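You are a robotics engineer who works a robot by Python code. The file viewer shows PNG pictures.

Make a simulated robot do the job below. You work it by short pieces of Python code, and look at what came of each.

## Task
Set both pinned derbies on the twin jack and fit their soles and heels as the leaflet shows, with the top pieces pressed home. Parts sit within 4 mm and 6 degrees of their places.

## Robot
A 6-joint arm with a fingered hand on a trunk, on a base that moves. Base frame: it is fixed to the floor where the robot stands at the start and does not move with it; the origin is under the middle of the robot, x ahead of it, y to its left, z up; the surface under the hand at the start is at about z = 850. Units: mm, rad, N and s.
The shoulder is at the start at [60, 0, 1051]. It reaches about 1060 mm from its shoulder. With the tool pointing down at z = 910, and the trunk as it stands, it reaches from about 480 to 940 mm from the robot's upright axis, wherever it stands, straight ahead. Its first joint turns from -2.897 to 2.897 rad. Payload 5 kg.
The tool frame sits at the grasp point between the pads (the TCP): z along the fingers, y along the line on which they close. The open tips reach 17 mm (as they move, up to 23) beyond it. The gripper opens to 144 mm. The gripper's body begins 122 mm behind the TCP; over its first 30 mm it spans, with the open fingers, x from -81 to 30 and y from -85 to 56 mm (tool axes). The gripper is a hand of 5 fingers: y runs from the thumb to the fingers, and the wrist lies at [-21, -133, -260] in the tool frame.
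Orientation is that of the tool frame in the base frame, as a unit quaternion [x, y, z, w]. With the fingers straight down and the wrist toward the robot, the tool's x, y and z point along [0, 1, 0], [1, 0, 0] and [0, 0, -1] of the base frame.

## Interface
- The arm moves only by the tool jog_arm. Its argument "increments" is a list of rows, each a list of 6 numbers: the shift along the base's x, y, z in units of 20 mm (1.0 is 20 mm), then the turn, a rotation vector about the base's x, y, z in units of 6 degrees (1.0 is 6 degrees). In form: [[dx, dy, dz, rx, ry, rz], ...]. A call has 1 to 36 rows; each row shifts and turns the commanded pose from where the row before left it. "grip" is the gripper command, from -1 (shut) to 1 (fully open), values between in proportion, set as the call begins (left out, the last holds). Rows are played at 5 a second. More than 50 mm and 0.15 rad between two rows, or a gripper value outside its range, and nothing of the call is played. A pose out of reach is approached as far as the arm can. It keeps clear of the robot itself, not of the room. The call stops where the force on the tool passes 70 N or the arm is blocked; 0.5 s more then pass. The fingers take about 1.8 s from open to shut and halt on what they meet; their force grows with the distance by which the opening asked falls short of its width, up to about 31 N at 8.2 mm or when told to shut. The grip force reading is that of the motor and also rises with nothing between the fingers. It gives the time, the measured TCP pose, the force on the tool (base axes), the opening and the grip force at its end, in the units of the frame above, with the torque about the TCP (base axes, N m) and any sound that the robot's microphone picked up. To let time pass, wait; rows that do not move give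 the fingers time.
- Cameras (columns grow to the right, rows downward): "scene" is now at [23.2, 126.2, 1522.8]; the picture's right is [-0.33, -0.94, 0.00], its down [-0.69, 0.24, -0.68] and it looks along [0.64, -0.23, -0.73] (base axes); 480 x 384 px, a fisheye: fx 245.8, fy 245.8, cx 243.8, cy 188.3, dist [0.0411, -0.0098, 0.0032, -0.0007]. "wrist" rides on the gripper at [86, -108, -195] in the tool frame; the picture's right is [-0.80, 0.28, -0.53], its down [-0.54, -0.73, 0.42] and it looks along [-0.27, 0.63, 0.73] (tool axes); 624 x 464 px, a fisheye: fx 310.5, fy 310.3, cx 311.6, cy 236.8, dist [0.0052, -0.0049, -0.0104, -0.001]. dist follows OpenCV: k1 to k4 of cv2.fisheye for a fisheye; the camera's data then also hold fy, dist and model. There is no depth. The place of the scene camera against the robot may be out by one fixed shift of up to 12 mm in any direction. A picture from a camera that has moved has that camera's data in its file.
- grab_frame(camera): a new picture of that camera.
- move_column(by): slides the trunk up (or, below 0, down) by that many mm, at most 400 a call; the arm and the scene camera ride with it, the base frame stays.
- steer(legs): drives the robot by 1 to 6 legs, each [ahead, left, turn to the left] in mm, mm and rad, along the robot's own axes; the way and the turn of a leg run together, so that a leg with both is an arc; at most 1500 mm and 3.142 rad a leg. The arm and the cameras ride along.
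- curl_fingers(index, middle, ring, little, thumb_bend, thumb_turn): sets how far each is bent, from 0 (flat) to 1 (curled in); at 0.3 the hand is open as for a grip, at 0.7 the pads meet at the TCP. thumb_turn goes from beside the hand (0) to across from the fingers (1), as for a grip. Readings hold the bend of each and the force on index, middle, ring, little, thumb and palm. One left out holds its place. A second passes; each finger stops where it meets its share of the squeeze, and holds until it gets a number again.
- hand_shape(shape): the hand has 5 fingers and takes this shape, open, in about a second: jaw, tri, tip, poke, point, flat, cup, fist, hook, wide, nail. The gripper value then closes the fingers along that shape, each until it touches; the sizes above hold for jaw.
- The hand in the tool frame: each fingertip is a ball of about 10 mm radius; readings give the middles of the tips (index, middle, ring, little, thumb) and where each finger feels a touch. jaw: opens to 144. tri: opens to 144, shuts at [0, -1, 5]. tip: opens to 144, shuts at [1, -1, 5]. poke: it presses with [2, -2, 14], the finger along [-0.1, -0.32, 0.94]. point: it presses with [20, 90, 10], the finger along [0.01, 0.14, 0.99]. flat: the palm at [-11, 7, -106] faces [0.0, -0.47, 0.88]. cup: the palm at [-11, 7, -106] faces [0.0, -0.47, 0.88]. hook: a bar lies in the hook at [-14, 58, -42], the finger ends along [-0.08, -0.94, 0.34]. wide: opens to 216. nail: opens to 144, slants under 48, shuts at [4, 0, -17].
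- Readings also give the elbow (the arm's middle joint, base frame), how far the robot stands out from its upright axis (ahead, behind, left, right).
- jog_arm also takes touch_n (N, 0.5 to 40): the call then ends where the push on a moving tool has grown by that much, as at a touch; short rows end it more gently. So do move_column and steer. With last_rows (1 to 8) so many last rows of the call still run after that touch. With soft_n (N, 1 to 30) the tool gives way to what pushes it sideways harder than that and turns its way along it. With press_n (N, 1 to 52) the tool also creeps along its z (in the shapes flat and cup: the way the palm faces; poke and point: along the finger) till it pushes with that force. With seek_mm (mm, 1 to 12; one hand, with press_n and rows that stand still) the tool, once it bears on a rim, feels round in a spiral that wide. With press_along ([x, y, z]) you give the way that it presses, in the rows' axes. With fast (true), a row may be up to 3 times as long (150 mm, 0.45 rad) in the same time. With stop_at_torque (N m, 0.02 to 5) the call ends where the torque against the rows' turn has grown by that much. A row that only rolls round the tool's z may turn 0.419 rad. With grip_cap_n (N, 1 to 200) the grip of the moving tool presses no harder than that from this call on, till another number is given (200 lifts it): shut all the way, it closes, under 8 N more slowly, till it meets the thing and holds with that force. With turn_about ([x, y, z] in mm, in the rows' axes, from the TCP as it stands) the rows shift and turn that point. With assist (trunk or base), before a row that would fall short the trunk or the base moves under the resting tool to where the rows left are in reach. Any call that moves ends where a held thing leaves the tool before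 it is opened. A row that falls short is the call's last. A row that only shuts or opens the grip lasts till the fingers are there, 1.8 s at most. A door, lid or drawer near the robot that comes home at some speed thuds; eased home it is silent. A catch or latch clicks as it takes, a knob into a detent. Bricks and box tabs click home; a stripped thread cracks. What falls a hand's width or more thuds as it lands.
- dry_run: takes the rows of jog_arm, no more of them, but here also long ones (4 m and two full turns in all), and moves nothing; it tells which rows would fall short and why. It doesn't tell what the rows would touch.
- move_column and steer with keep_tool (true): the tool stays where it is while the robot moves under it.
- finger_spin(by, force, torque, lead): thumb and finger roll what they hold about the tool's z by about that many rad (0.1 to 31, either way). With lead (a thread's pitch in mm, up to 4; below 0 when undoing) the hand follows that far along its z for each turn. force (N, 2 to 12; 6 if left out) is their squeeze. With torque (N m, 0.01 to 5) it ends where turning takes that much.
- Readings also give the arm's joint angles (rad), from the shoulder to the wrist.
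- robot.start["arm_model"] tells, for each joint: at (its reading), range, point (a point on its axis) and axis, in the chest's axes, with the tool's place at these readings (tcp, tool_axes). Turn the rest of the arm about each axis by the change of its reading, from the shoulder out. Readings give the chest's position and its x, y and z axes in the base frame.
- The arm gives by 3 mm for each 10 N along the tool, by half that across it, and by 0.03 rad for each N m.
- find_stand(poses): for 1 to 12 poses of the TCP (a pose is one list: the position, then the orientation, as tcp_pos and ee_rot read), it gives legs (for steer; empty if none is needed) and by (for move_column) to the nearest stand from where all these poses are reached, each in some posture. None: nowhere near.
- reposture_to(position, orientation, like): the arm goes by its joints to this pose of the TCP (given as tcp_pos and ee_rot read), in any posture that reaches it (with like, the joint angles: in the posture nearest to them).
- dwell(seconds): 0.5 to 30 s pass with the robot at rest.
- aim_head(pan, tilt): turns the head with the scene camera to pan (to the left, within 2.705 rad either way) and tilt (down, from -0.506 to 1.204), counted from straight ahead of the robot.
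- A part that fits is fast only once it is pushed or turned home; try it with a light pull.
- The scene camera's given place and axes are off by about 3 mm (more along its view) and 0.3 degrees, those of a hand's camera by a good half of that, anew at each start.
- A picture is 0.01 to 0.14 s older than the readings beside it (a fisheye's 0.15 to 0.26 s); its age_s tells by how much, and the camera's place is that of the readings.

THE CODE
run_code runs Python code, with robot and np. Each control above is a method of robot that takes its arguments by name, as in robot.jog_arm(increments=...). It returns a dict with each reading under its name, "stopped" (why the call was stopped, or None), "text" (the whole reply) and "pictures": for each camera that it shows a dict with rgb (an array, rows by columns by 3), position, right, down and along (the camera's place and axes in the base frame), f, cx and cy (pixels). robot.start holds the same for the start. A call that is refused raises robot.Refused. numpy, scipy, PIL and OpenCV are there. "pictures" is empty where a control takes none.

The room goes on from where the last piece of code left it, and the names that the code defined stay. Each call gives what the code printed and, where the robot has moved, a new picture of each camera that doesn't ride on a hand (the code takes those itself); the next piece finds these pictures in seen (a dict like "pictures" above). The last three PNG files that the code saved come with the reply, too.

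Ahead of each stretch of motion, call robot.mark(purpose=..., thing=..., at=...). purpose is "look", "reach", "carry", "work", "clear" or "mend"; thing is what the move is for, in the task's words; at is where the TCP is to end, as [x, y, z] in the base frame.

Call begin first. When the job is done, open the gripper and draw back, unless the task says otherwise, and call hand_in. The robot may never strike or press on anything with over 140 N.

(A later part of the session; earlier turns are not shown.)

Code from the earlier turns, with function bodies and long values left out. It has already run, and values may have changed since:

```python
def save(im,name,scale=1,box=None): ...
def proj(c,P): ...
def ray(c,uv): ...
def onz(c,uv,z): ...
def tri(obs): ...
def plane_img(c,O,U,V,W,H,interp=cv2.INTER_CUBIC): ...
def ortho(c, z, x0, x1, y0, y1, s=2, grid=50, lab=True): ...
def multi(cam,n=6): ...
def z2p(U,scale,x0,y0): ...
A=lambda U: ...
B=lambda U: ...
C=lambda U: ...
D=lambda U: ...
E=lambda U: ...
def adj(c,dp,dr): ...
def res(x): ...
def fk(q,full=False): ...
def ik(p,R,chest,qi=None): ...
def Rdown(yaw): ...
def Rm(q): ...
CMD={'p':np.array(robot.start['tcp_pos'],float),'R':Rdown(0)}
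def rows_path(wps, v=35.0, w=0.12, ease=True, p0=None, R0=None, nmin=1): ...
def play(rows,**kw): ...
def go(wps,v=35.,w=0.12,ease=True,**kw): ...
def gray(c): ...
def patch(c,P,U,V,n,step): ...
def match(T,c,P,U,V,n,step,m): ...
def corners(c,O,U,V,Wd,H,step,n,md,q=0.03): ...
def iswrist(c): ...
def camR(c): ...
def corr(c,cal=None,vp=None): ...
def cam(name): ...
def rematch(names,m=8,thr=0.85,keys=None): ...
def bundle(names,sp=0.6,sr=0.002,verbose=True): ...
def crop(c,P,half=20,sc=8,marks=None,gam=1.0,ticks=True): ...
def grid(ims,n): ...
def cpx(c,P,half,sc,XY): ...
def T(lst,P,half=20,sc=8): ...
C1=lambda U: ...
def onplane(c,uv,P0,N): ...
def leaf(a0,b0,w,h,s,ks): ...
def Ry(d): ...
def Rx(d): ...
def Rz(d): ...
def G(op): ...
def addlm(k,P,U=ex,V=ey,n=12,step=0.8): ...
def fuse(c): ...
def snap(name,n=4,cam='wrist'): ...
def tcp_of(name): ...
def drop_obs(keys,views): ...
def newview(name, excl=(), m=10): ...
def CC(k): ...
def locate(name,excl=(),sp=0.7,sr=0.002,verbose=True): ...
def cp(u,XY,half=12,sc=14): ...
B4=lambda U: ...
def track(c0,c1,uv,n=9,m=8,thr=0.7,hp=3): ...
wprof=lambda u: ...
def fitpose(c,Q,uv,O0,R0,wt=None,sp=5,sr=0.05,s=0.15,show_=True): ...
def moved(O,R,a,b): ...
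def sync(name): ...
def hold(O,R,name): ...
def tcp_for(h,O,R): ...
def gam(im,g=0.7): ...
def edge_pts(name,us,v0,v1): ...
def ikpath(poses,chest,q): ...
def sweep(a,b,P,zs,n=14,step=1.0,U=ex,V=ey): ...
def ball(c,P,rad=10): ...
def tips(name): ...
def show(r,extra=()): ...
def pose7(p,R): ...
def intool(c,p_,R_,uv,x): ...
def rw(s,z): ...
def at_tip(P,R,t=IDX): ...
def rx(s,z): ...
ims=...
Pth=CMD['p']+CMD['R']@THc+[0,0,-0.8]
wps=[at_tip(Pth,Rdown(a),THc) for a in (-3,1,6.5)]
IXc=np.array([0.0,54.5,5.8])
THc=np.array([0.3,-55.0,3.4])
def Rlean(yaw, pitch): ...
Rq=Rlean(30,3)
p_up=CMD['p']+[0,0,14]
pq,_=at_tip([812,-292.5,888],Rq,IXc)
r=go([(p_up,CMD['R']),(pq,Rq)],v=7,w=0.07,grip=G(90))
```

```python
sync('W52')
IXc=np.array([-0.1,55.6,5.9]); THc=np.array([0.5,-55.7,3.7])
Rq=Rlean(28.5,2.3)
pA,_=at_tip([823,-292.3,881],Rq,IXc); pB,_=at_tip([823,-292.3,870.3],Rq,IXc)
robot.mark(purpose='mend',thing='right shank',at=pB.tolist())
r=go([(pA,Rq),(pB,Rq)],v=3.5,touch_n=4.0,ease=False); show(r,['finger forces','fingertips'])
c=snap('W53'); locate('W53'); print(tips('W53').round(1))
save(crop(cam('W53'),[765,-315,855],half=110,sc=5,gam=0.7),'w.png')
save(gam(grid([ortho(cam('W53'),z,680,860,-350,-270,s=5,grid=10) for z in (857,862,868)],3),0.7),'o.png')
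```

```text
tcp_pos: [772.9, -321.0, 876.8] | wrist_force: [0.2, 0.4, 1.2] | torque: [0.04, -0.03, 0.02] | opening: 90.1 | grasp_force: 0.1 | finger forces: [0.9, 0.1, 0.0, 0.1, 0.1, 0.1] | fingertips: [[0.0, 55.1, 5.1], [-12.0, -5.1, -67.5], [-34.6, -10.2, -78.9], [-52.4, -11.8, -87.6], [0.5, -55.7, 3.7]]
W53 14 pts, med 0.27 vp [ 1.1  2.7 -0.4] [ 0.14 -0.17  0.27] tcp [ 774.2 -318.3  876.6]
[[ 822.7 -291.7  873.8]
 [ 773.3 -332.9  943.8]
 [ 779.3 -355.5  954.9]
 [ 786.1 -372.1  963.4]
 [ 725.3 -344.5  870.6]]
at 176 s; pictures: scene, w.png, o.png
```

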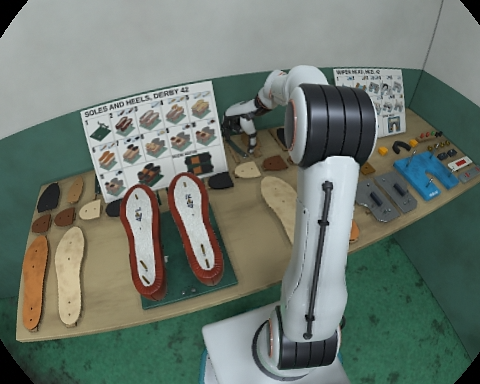

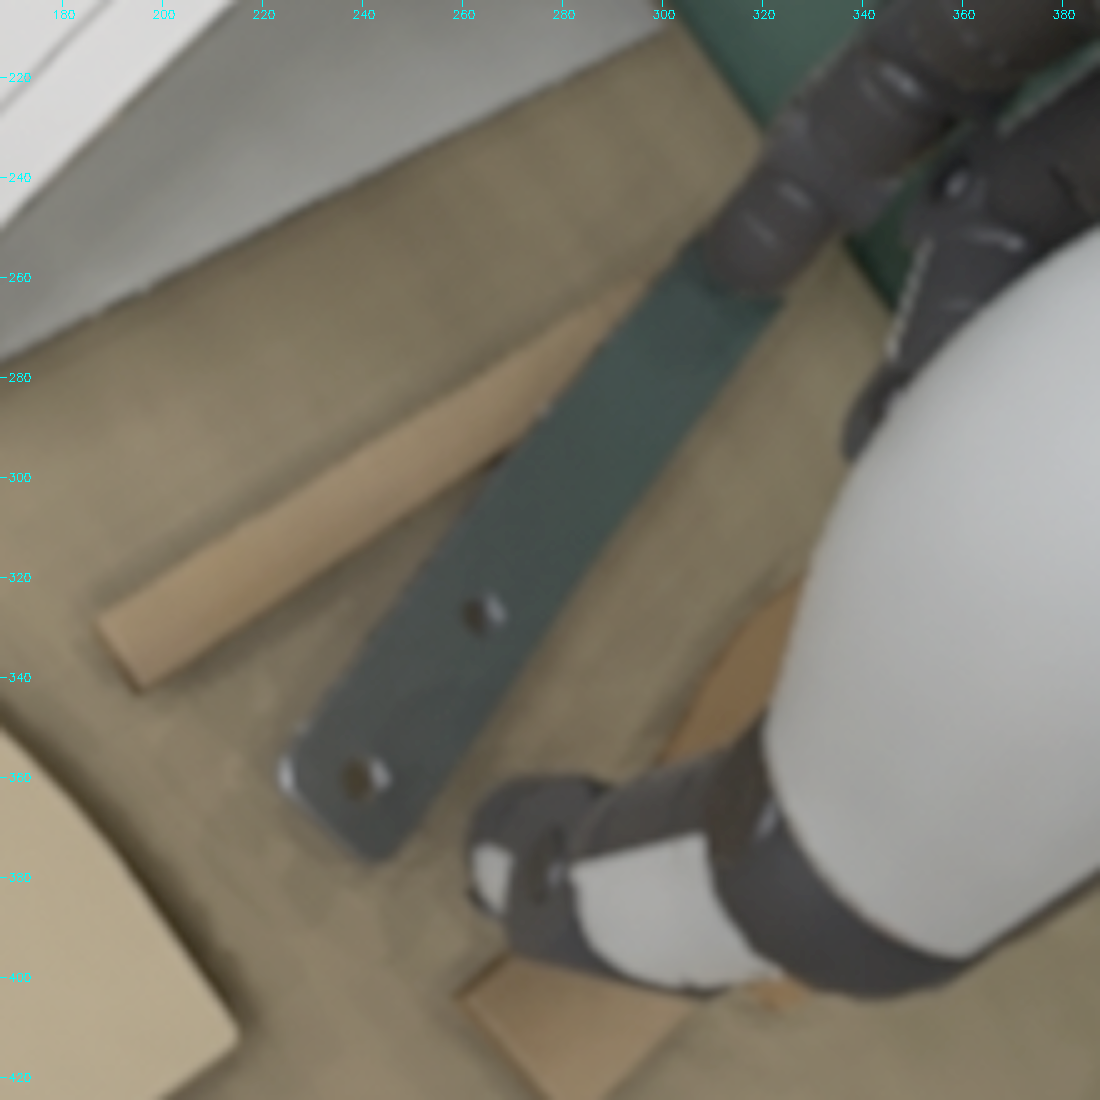

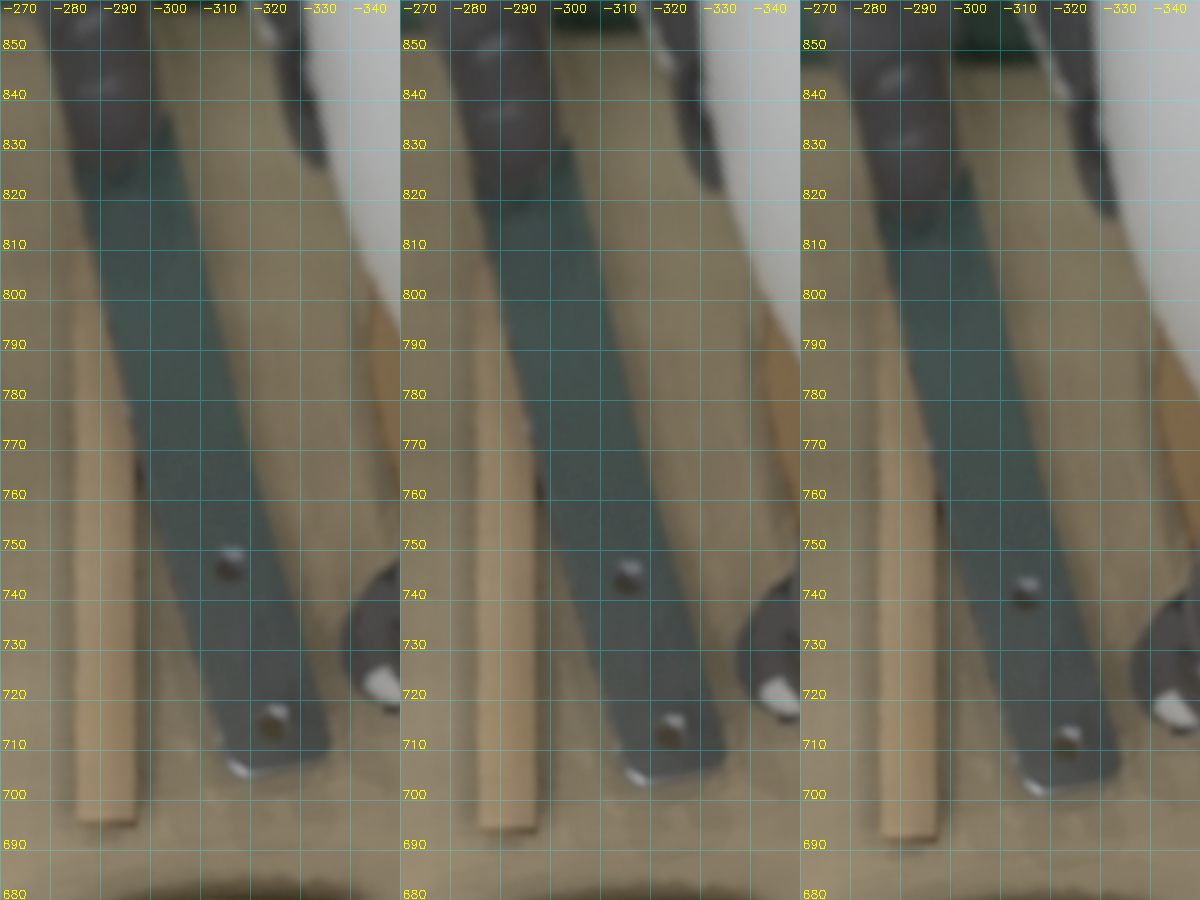

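```python
Pix=CMD['p']+CMD['R']@IXc+[0,-0.3,-0.8]; print(Pix)
wps=[at_tip(Pix,Rlean(a,2.3),IXc) for a in (28,22,16)]
robot.mark(purpose='mend',thing='right shank',at=at_tip(Pix,Rlean(11,2.3),IXc)[0].tolist())
r=go(wps,v=6,w=0.025); show(r,['finger forces','fingertips'])
c=snap('W54'); locate('W54'); print(tips('W54').round(1))
save(crop(cam('W54'),[765,-305,855],half=110,sc=5,gam=0.7),'w.png')
save(gam(grid([ortho(cam('W54'),z,680,860,-350,-270,s=5,grid=10) for z in (857,862,868)],3),0.7),'o.png')
```

```text
[ 823.  -292.6  869.5]
tcp_pos: [769.0, -309.0, 876.9] | wrist_force: [-0.2, -0.5, 2.9] | torque: [0.01, -0.1, -0.03] | opening: 87.0 | grasp_force: 0.7 | finger forces: [2.0, 0.0, 0.1, 0.0, 0.1, 0.0] | fingertips: [[-0.4, 54.4, 5.7], [-11.8, -5.2, -69.9], [-35.1, -8.7, -81.4], [-51.4, -11.8, -89.8], [0.4, -53.7, 3.3]]
W54 13 pts, med 0.26 vp [ 0.8  1.2 -0.8] [ 0.15 -0.21  0.07] tcp [ 769.3 -307.9  875.5]
[[ 821.8 -293.1  872.1]
 [ 764.7 -321.7  945. ]
 [ 767.3 -345.2  956.3]
 [ 768.5 -361.9  964.5]
 [ 717.7 -322.3  869.8]]
at 179 s; pictures: scene, w.png, o.png
```

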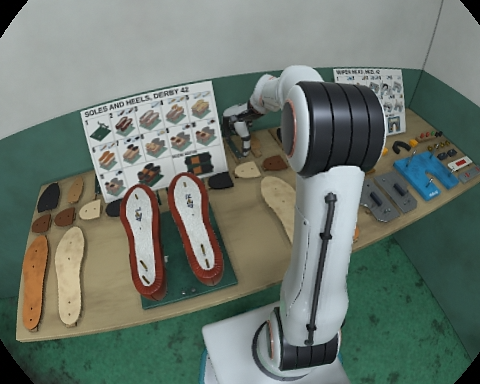

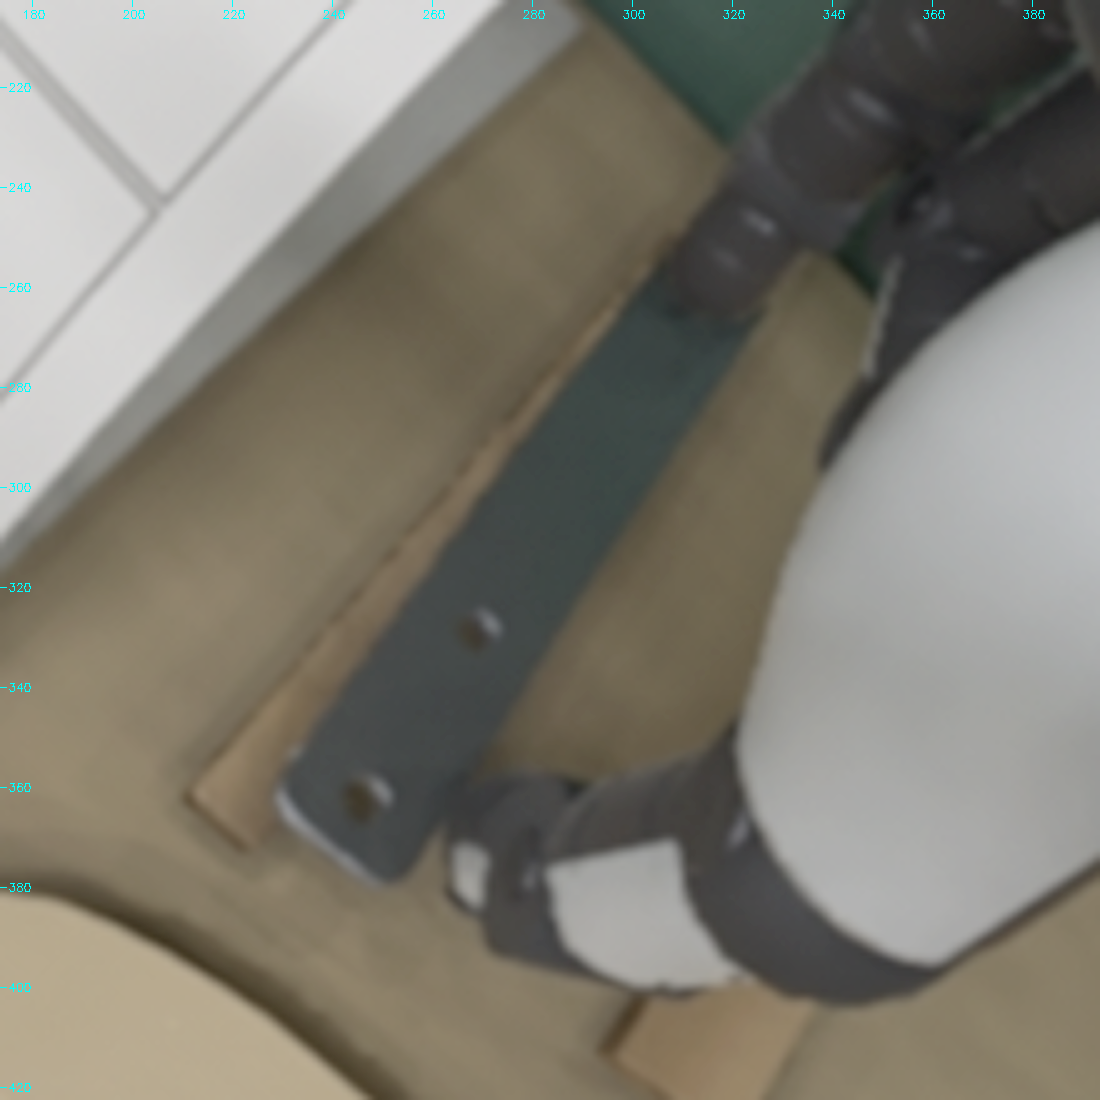

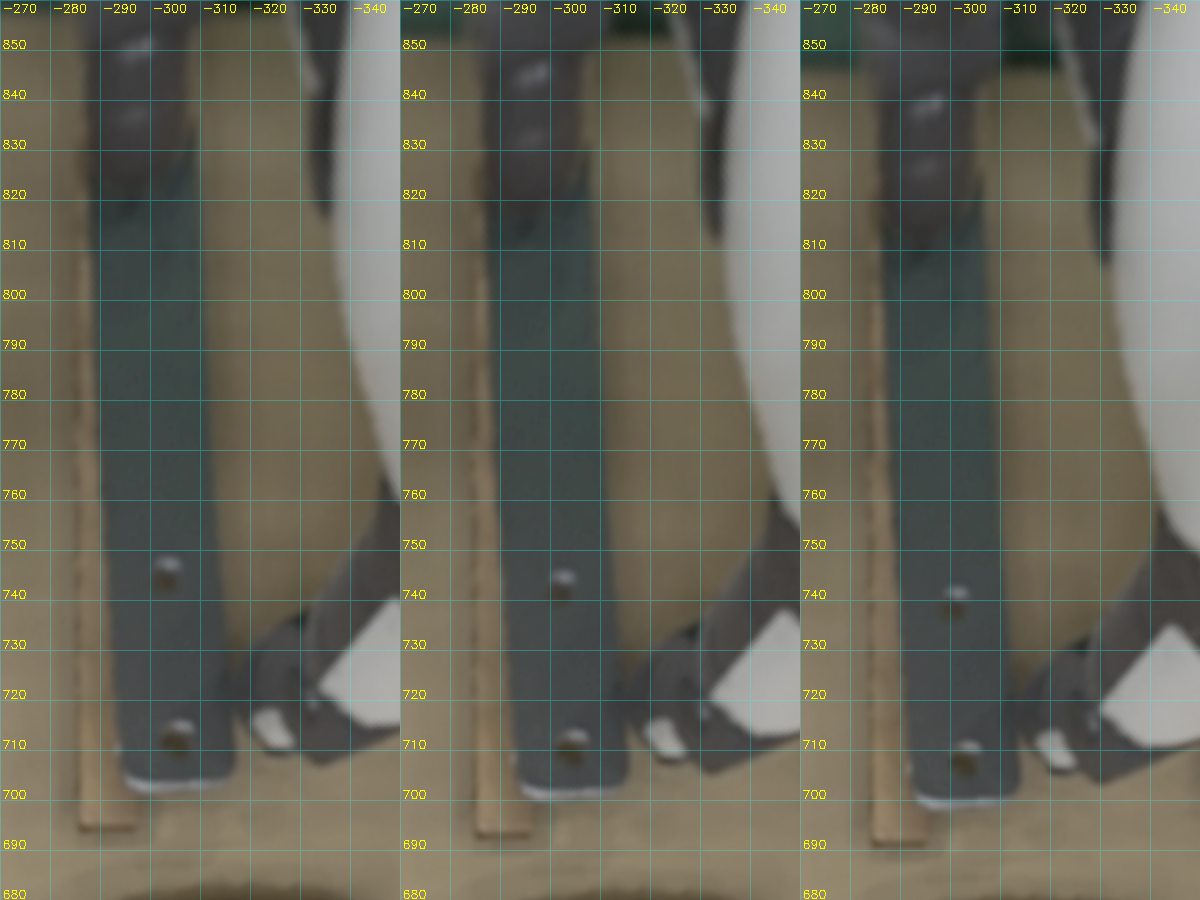

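```python
Pix2=Pix+[0,2.2,0]
wps=[at_tip(Pix2,Rlean(10.2,2.3),IXc)]
r=go(wps,v=6,w=0.022); show(r,['finger forces','fingertips'])
c=snap('W55'); locate('W55'); print(tips('W55').round(1))
save(crop(cam('W55'),[765,-295,855],half=110,sc=5,gam=0.7),'w.png')
save(gam(grid([ortho(cam('W55'),z,680,860,-330,-250,s=5,grid=10) for z in (857,862,868)],3),0.7),'o.png')
```

```text
tcp_pos: [767.5, -301.6, 876.6] | wrist_force: [-0.9, -0.2, 3.2] | torque: [0.03, -0.16, -0.01] | opening: 89.0 | grasp_force: 1.4 | finger forces: [3.3, 0.0, 0.0, 0.1, 0.1, 0.1] | fingertips: [[-0.4, 54.4, 5.7], [-12.0, -3.8, -68.3], [-35.1, -8.7, -81.4], [-51.4, -11.8, -89.8], [-0.9, -54.9, 4.4]]
W55 11 pts, med 0.17 vp [-0.5  1.1  0.1] [-0.32 -0.08  0.29] tcp [ 767.5 -301.   875.7]
[[ 821.3 -291.8  872.2]
 [ 763.2 -313.6  943.9]
 [ 761.9 -337.2  956.9]
 [ 761.4 -353.9  965.3]
 [ 713.8 -311.6  869.2]]
at 181 s; pictures: scene, w.png, o.png
```

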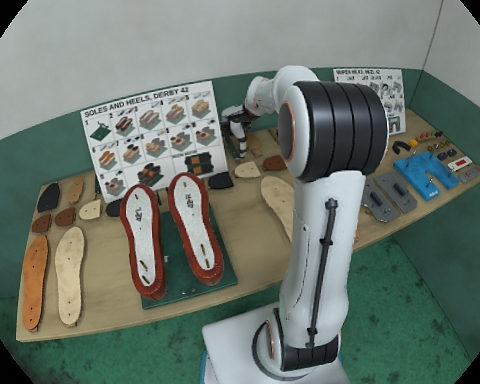

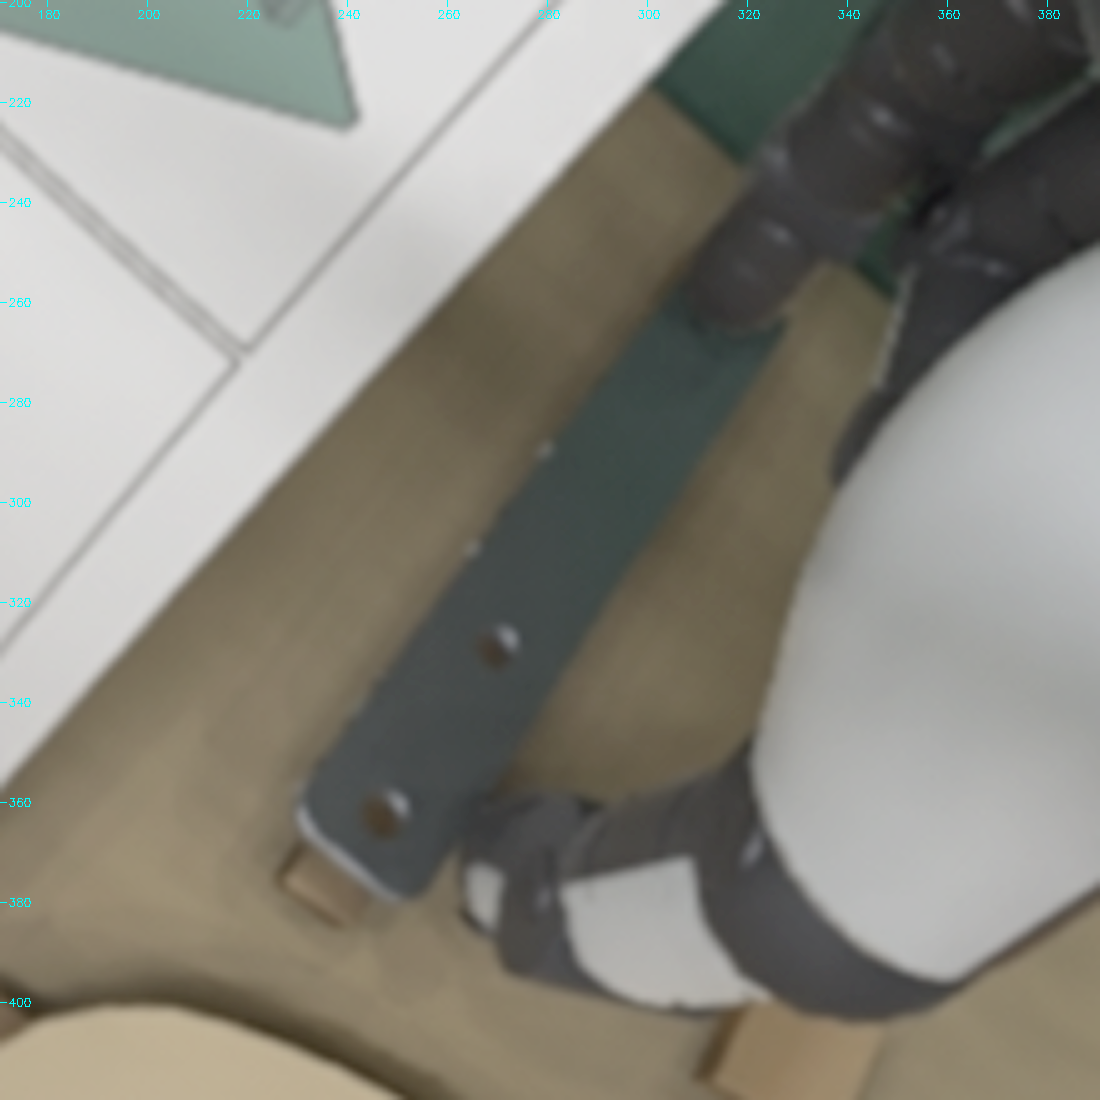

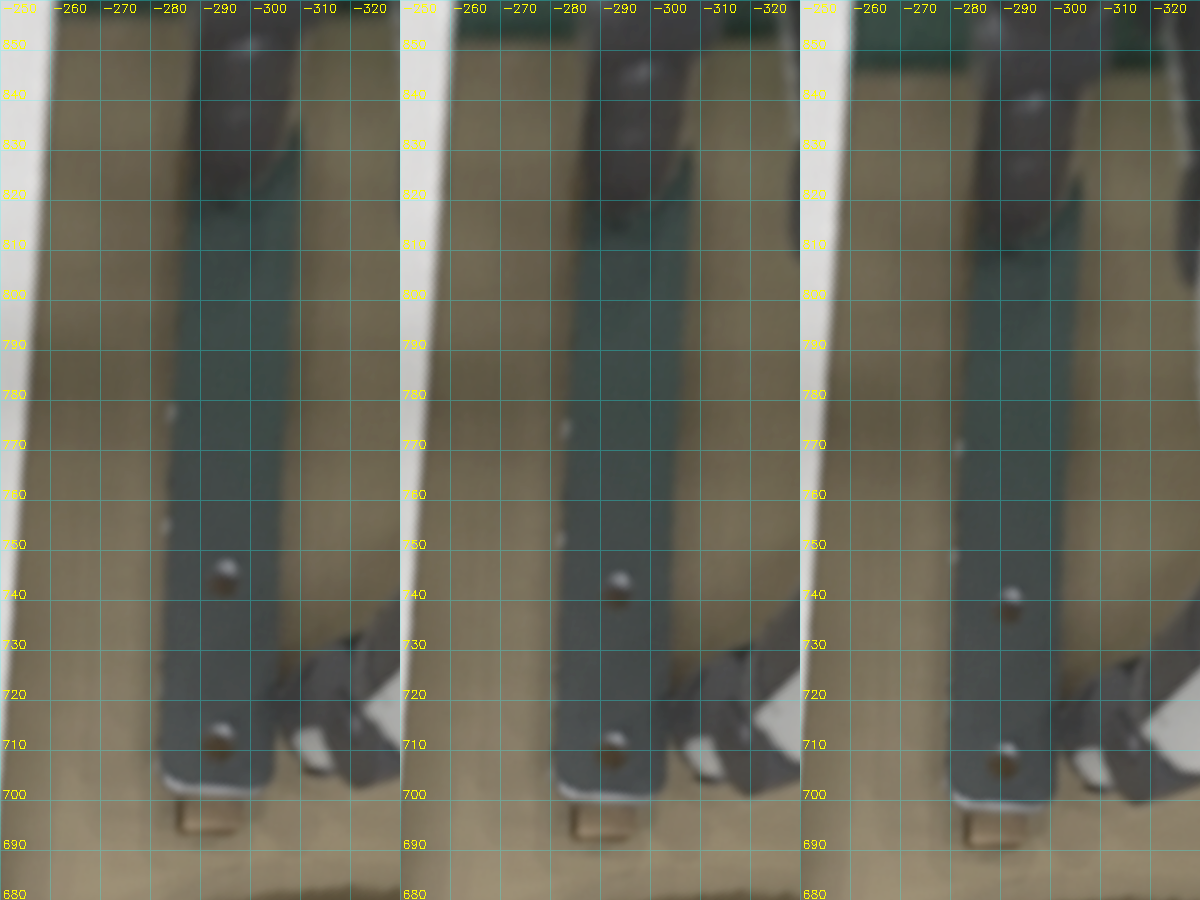

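```python
sync('W55')
R7a=Rlean(9,-1.5); R7b=Rlean(-3.5,-2.5)
p7a=CMD['p']+[-1,-1,12]; p7b=np.array([765,-294.5,884.])
robot.mark(purpose='reach',thing='right shank',at=[767,-294.5,867.5])
r=go([(p7a,R7a)],v=5,w=0.05,ease=False)
r=go([(p7b,R7b)],v=5,w=0.04,grip=G(143)); show(r,['finger forces','fingertips'])
c=snap('W56'); locate('W56'); print(tips('W56').round(1))
save(crop(cam('W56'),[765,-295,855],half=120,sc=5,gam=0.7),'w.png')
save(gam(grid([ortho(cam('W56'),z,680,870,-330,-250,s=5,grid=10) for z in (857,861,868)],3),0.7),'o.png')
```

```text
tcp_pos: [765.4, -294.3, 883.8] | wrist_force: [-0.1, -0.2, -0.2] | torque: [0.03, -0.01, -0.02] | opening: 139.3 | grasp_force: 0.1 | finger forces: [0.1, 0.0, 0.1, 0.0, 0.0, 0.0] | fingertips: [[0.0, 80.3, 3.6], [-11.7, -4.9, -66.4], [-34.9, -10.7, -77.7], [-50.6, -12.2, -87.8], [0.2, -81.0, 3.5]]
W56 12 pts, med 0.26 vp [-0.3  0.3 -0.3] [0.12 0.13 0.31] tcp [ 765.3 -294.3  882.4]
[[ 845.3 -298.6  875. ]
 [ 763.  -306.3  948.9]
 [ 756.4 -329.3  960.3]
 [ 754.6 -345.   970.4]
 [ 684.4 -289.7  882.8]]
at 183 s; pictures: scene, w.png, o.png
```

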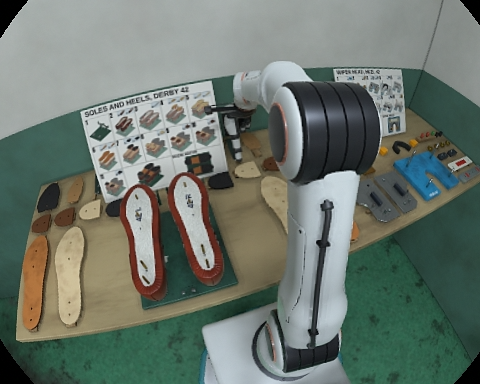

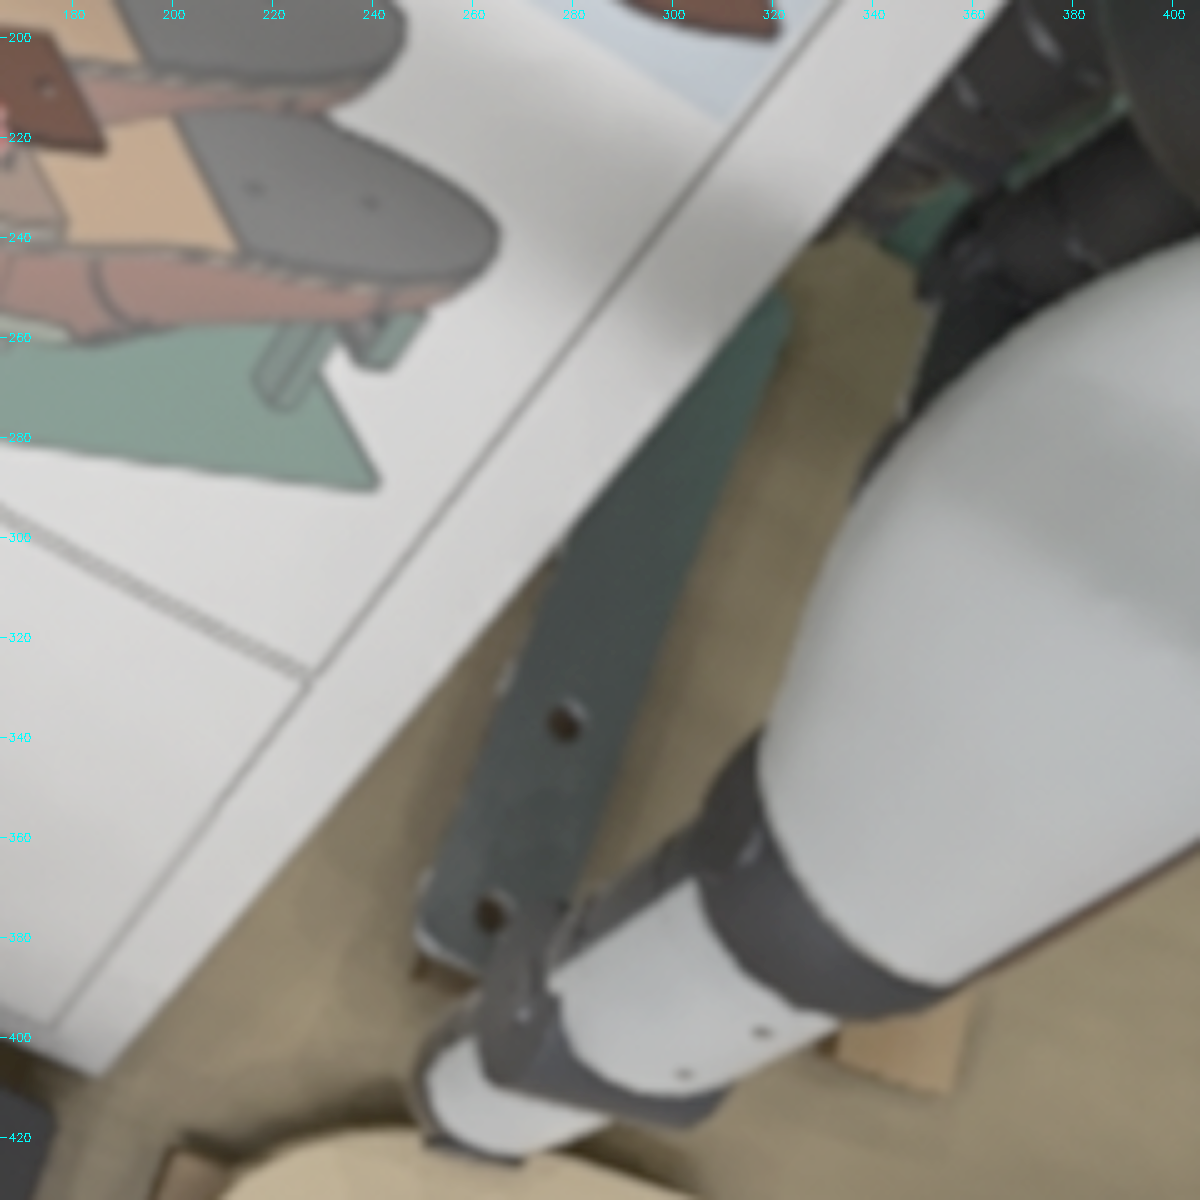

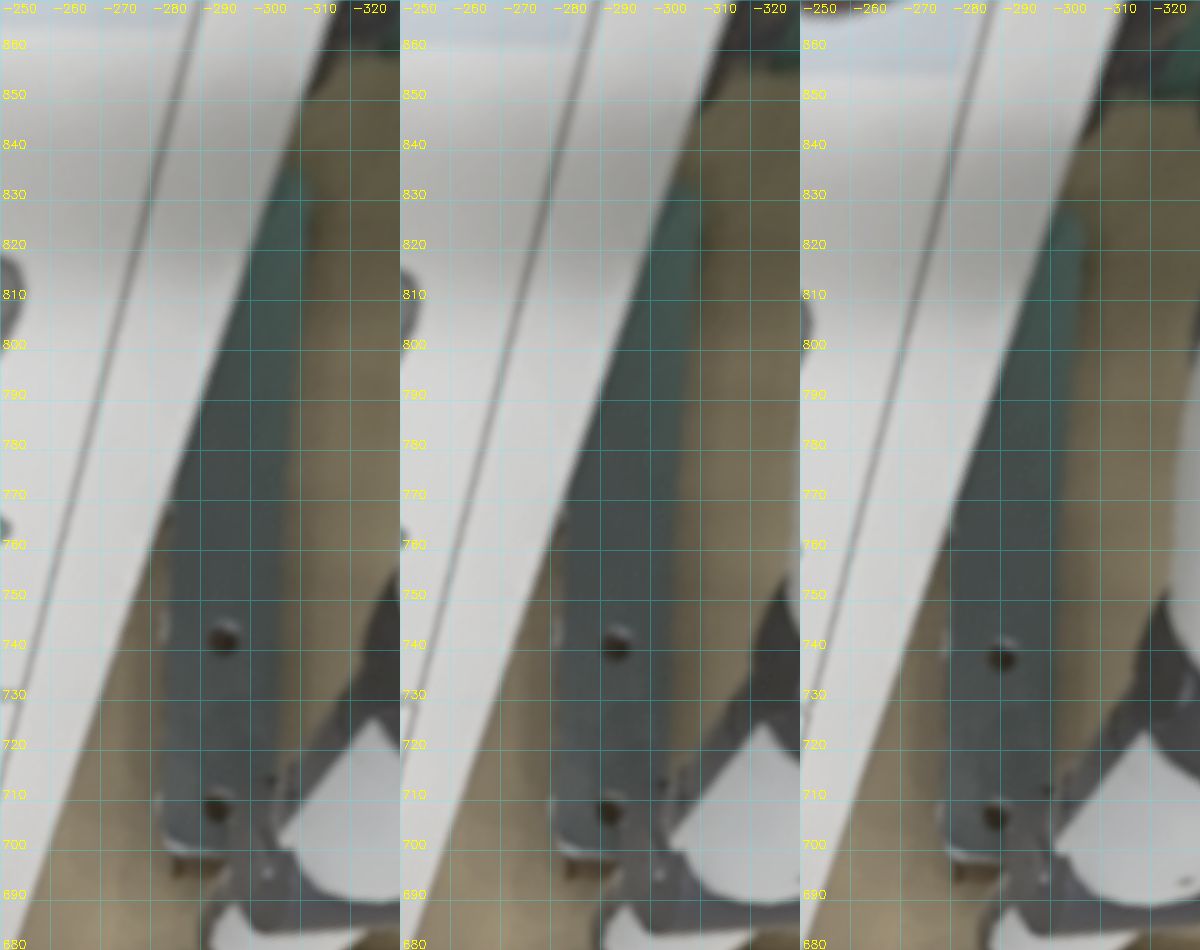

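```python
sync('W56')
pA=np.array([766.8,-294.5,877.]); pB=np.array([767.0,-294.5,866.3])
r=go([(pA,CMD['R']),(pB,CMD['R'])],v=3.5,touch_n=3,ease=False); show(r,['finger forces','fingertips'])
c=snap('W57'); locate('W57'); print(tips('W57').round(1))
save(crop(cam('W57'),[765,-295,855],half=130,sc=4,gam=0.7),'w.png')
save(gam(grid([ortho(cam('W57'),z,660,870,-330,-250,s=5,grid=10) for z in (857,861,868)],3),0.7),'o.png')
```

```text
tcp_pos: [765.9, -294.3, 867.3] | wrist_force: [0.3, -0.7, 0.5] | torque: [0.0, -0.06, -0.06] | opening: 138.1 | grasp_force: 0.0 | finger forces: [1.0, 0.1, 0.0, 0.0, 0.5, 0.0] | fingertips: [[0.6, 81.1, 4.4], [-11.7, -4.9, -66.4], [-34.9, -10.7, -77.7], [-50.6, -12.2, -87.8], [0.2, -81.0, 3.5]]
W57 9 pts, med 0.2 vp [0.2 1.7 0.1] [ 0.06 -0.05 -0.08] tcp [ 766.9 -293.7  866.7]
[[ 847.6 -297.9  858.6]
 [ 764.3 -305.6  933.2]
 [ 757.6 -328.5  944.7]
 [ 755.6 -344.2  954.8]
 [ 685.9 -288.7  866.9]]
at 185 s; pictures: scene, w.png, o.png
```

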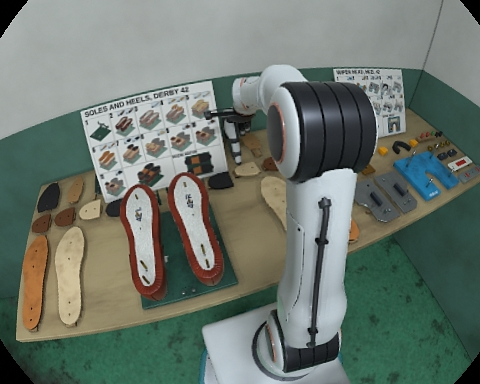

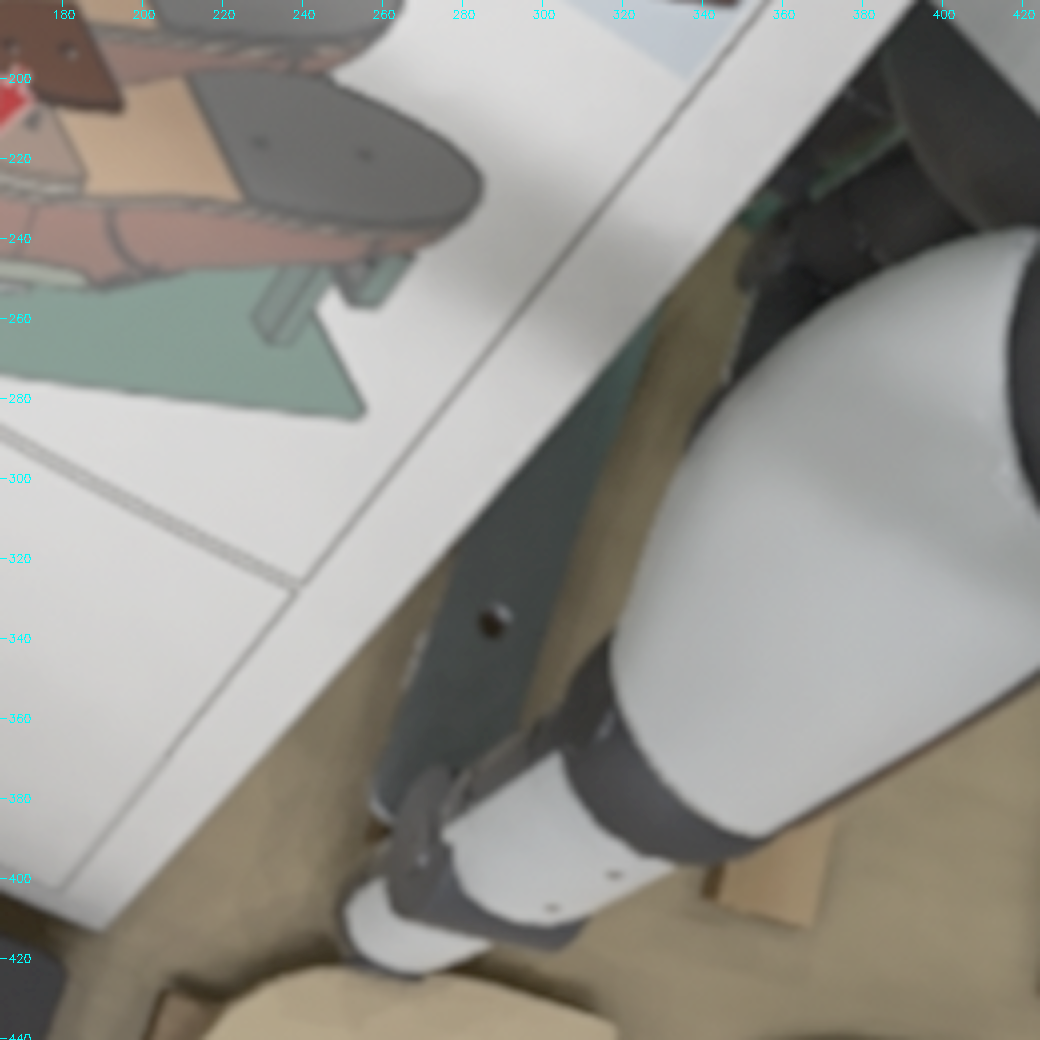

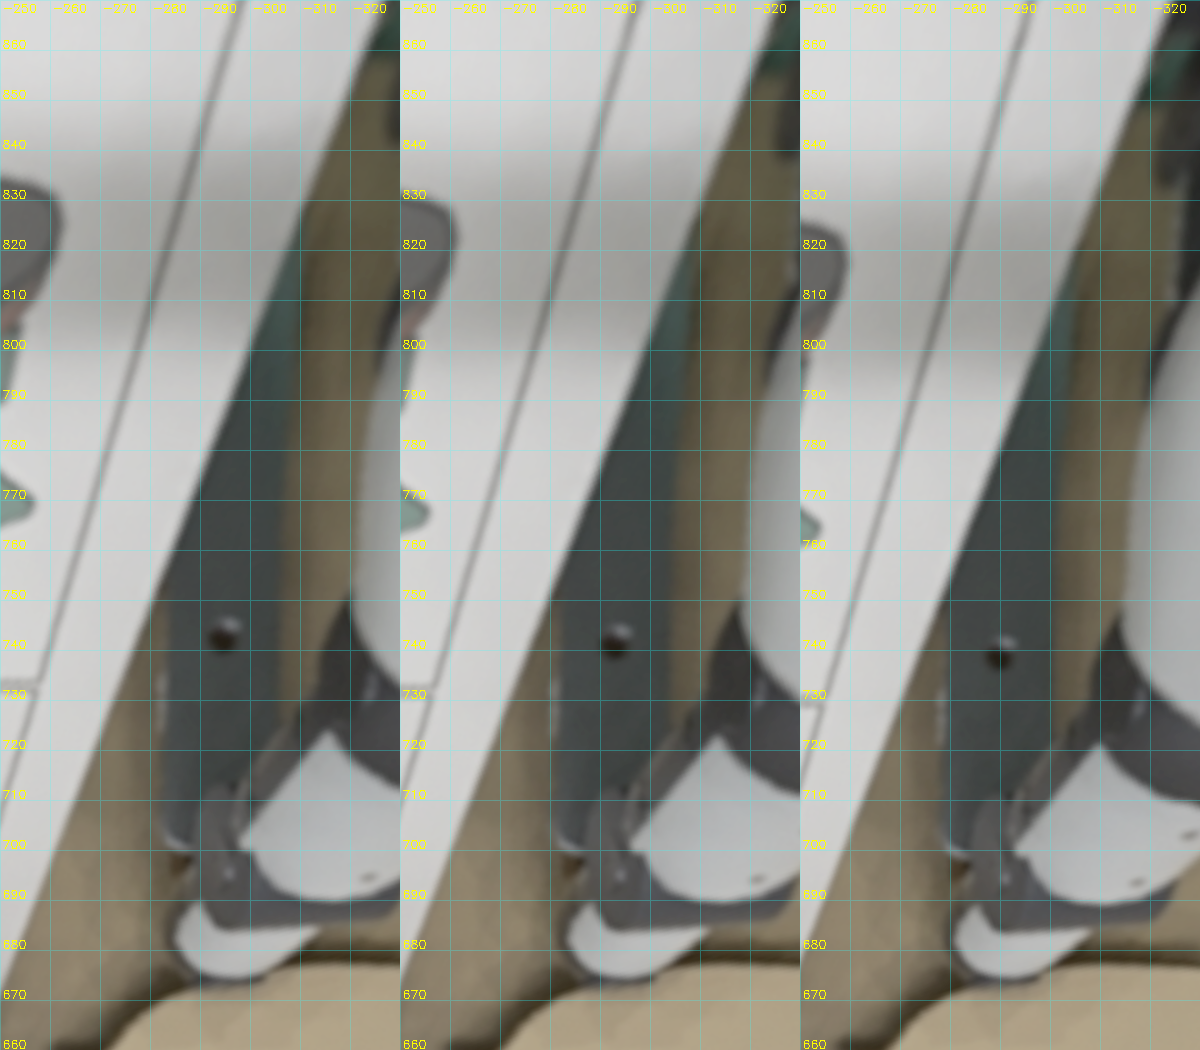

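```python
Rg=Rlean(-3.5,-3.1)
pg=CMD['p']+[3.6,0,0.9]
rows=np.vstack([rows_path([(pg,Rg)],v=1.3,w=0.05,ease=False),np.zeros((4,6))])
r=play(rows,grip=G(120),grip_cap_n=10); show(r,['finger forces','fingertips']); print(r['text'][-500:])
c=snap('W58'); locate('W58'); print(tips('W58').round(1))
save(crop(cam('W58'),[765,-295,855],half=130,sc=4,gam=0.7),'w.png')
save(gam(grid([ortho(cam('W58'),z,660,870,-330,-250,s=5,grid=10) for z in (857,861,868)],3),0.7),'o.png')
```

```text
tcp_pos: [769.2, -294.1, 867.9] | wrist_force: [0.1, 0.3, 1.5] | torque: [-0.02, -0.1, -0.02] | opening: 129.4 | grasp_force: 10.2 | finger forces: [10.6, 0.1, 0.1, 0.1, 10.6, 0.0] | fingertips: [[-0.2, 75.1, 5.8], [-12.1, -4.9, -82.0], [-36.4, -8.3, -92.2], [-52.1, -8.1, -98.9], [-0.7, -75.9, 3.5]]
, 3.5]]
touch: [[-0.7, 67.7, 3.7], -, -, -, [0.6, -68.6, 3.3]]
joint angles: [0.162, 0.33, 0.0, 1.676, -0.058, 0.634, -0.337]
elbow: [265.4, -241.5, 1273.7]
joints allow a turn about the tool's z of: [2.094, -1.745]
trunk travel left (down, up): [-361.0, 229.0]
robot x, y, heading: [52.3, -214.6, -0.006]
stands out: [802.0, 319.0, 319.0, 319.0]
chest position: [55.4, -215.9, 951.7]
chest axes: [[1.0, -0.0046, -0.0011], [0.0046, 1.0, -0.0002], [0.0011, 0.0001, 1.0]]
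head pan, tilt: [-0.342, 0.82]
W58 9 pts, med 0.19 vp [0.  1.3 0. ] [ 0.06 -0.04 -0.07] tcp [ 769.4 -293.4  867.6]
[[ 843.9 -298.7  858. ]
 [ 767.9 -305.2  949.8]
 [ 763.4 -329.2  960.2]
 [ 762.8 -344.9  966.9]
 [ 693.6 -288.9  868. ]]
at 187 s; pictures: scene, w.png, o.png
```

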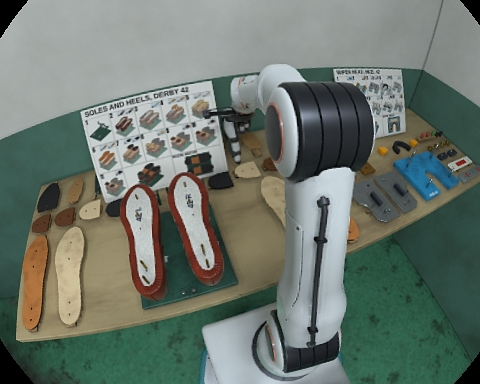

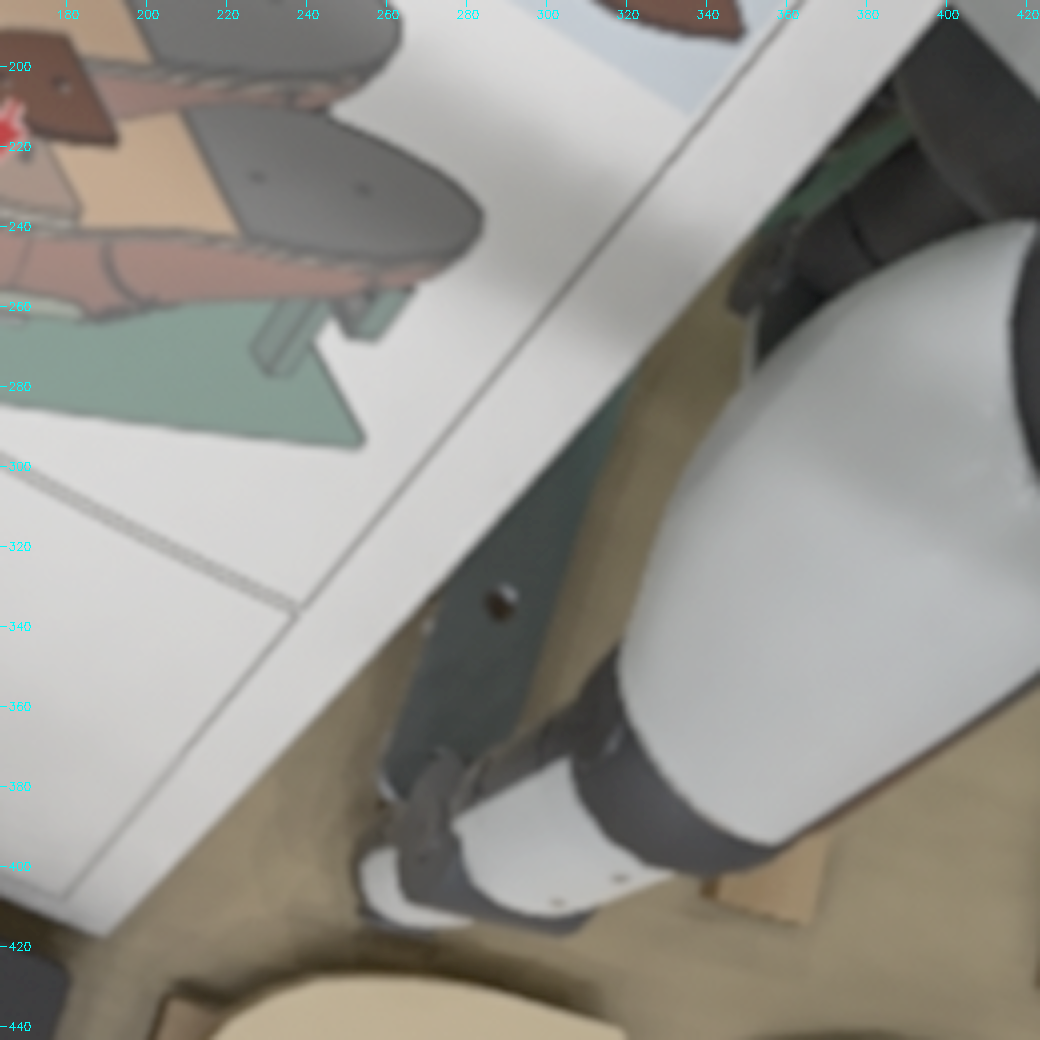

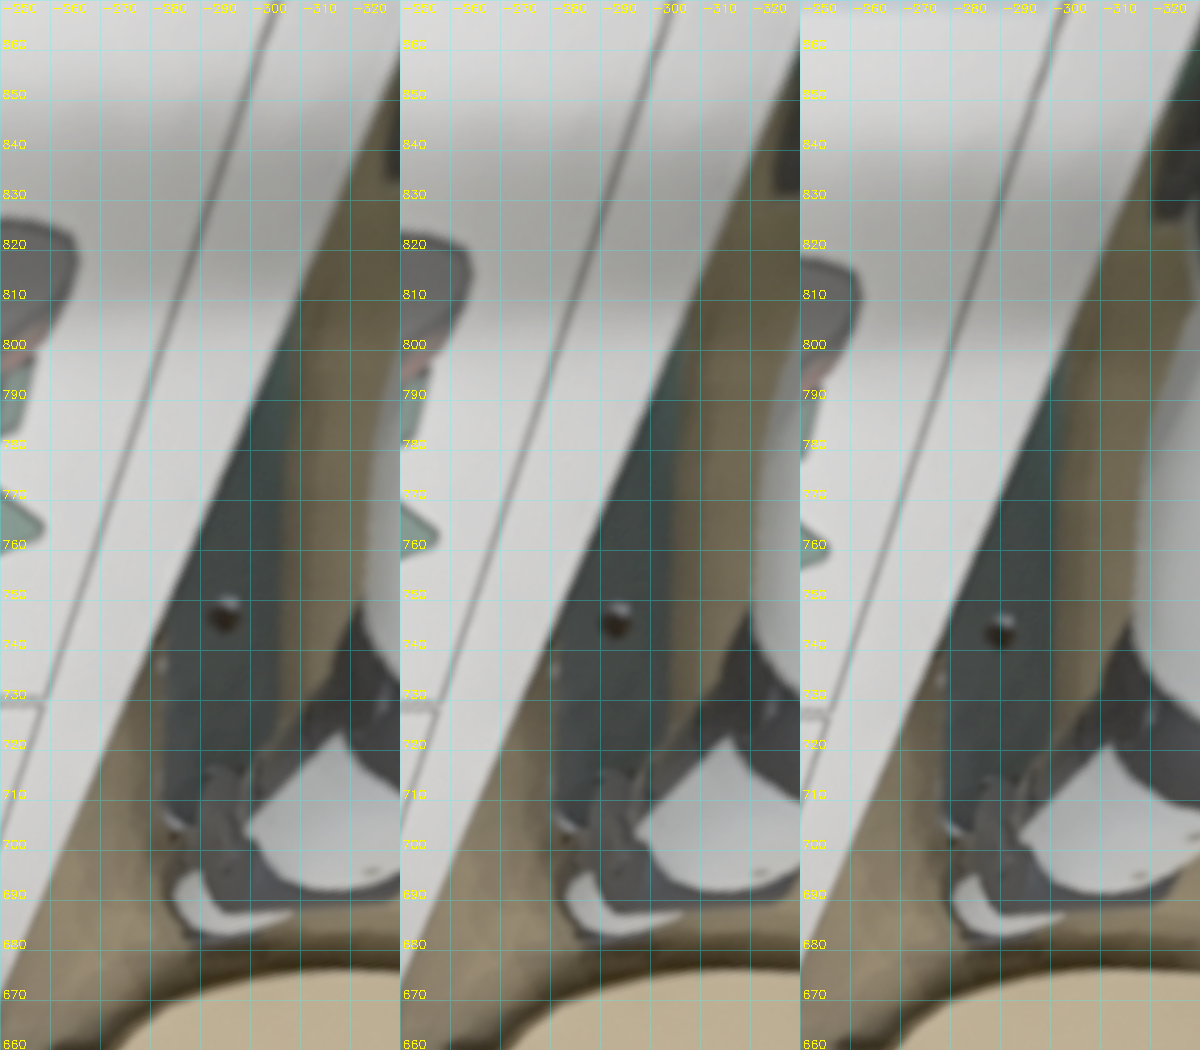

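```python
sync('W58')
robot.mark(purpose='carry',thing='right shank',at=[354,-96.5,995])
r=go([(CMD['p']+[-1,0,10],CMD['R']),(CMD['p']+[-12,-2,32],CMD['R'])],v=5); show(r,['finger forces','fingertips','touch'])
c=snap('W59'); locate('W59'); print(tips('W59').round(1))
save(grid([crop(cam(k),[305,320],half=110,sc=4,gam=0.7) for k in('W58','W59')],2),'w.png')
Rp=Rlean(0,0)
rows=rows_path([(np.array([600,-300,1000.]),Rp),(np.array([400,-150,1050.]),Rp),(np.array([354,-96.5,1030.]),Rp),(np.array([354,-96.5,990.]),Rp)],v=45)
print(robot.dry_run(increments=rows.tolist())['text'])
```

```text
tcp_pos: [758.3, -297.3, 900.0] | wrist_force: [0.7, 1.2, -0.4] | torque: [0.03, 0.02, 0.02] | opening: 128.9 | grasp_force: 9.7 | finger forces: [10.3, 0.0, 0.0, 0.0, 10.5, 0.0] | fingertips: [[-0.2, 75.1, 5.8], [-11.6, -2.7, -83.3], [-35.6, -6.7, -92.8], [-52.8, -6.9, -100.6], [-0.7, -75.9, 3.5]] | touch: [[0.7, 68.4, 4.5], None, None, None, [0.1, -67.9, 3.0]]
W59 14 pts, med 0.21 vp [ 0.   1.6 -0.6] [-0.01 -0.18  0.11] tcp [ 758.2 -295.6  898.8]
[[ 832.7 -300.7  889. ]
 [ 759.2 -307.1  982.2]
 [ 754.1 -330.8  991.9]
 [ 753.2 -348.   999.8]
 [ 682.3 -291.3  899.4]]
would fall short: row 8, 9, 10, 11, 12, 13, 14 (row 8: the arm would meet the robot's body; short by 33.0 mm and 0.0 rad; the last pose is in reach with the trunk moved by -350.0 mm; with assist the robot looks for a place from which the rows are in reach)
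fingertips at the last pose, as now bent (base frame): [[429.0, -98.0, 984.0], [352.0, -110.0, 1074.0], [349.0, -134.0, 1083.0], [348.0, -151.0, 1090.0], [278.0, -98.0, 986.0]]
at 189 s; pictures: scene, w.png
```

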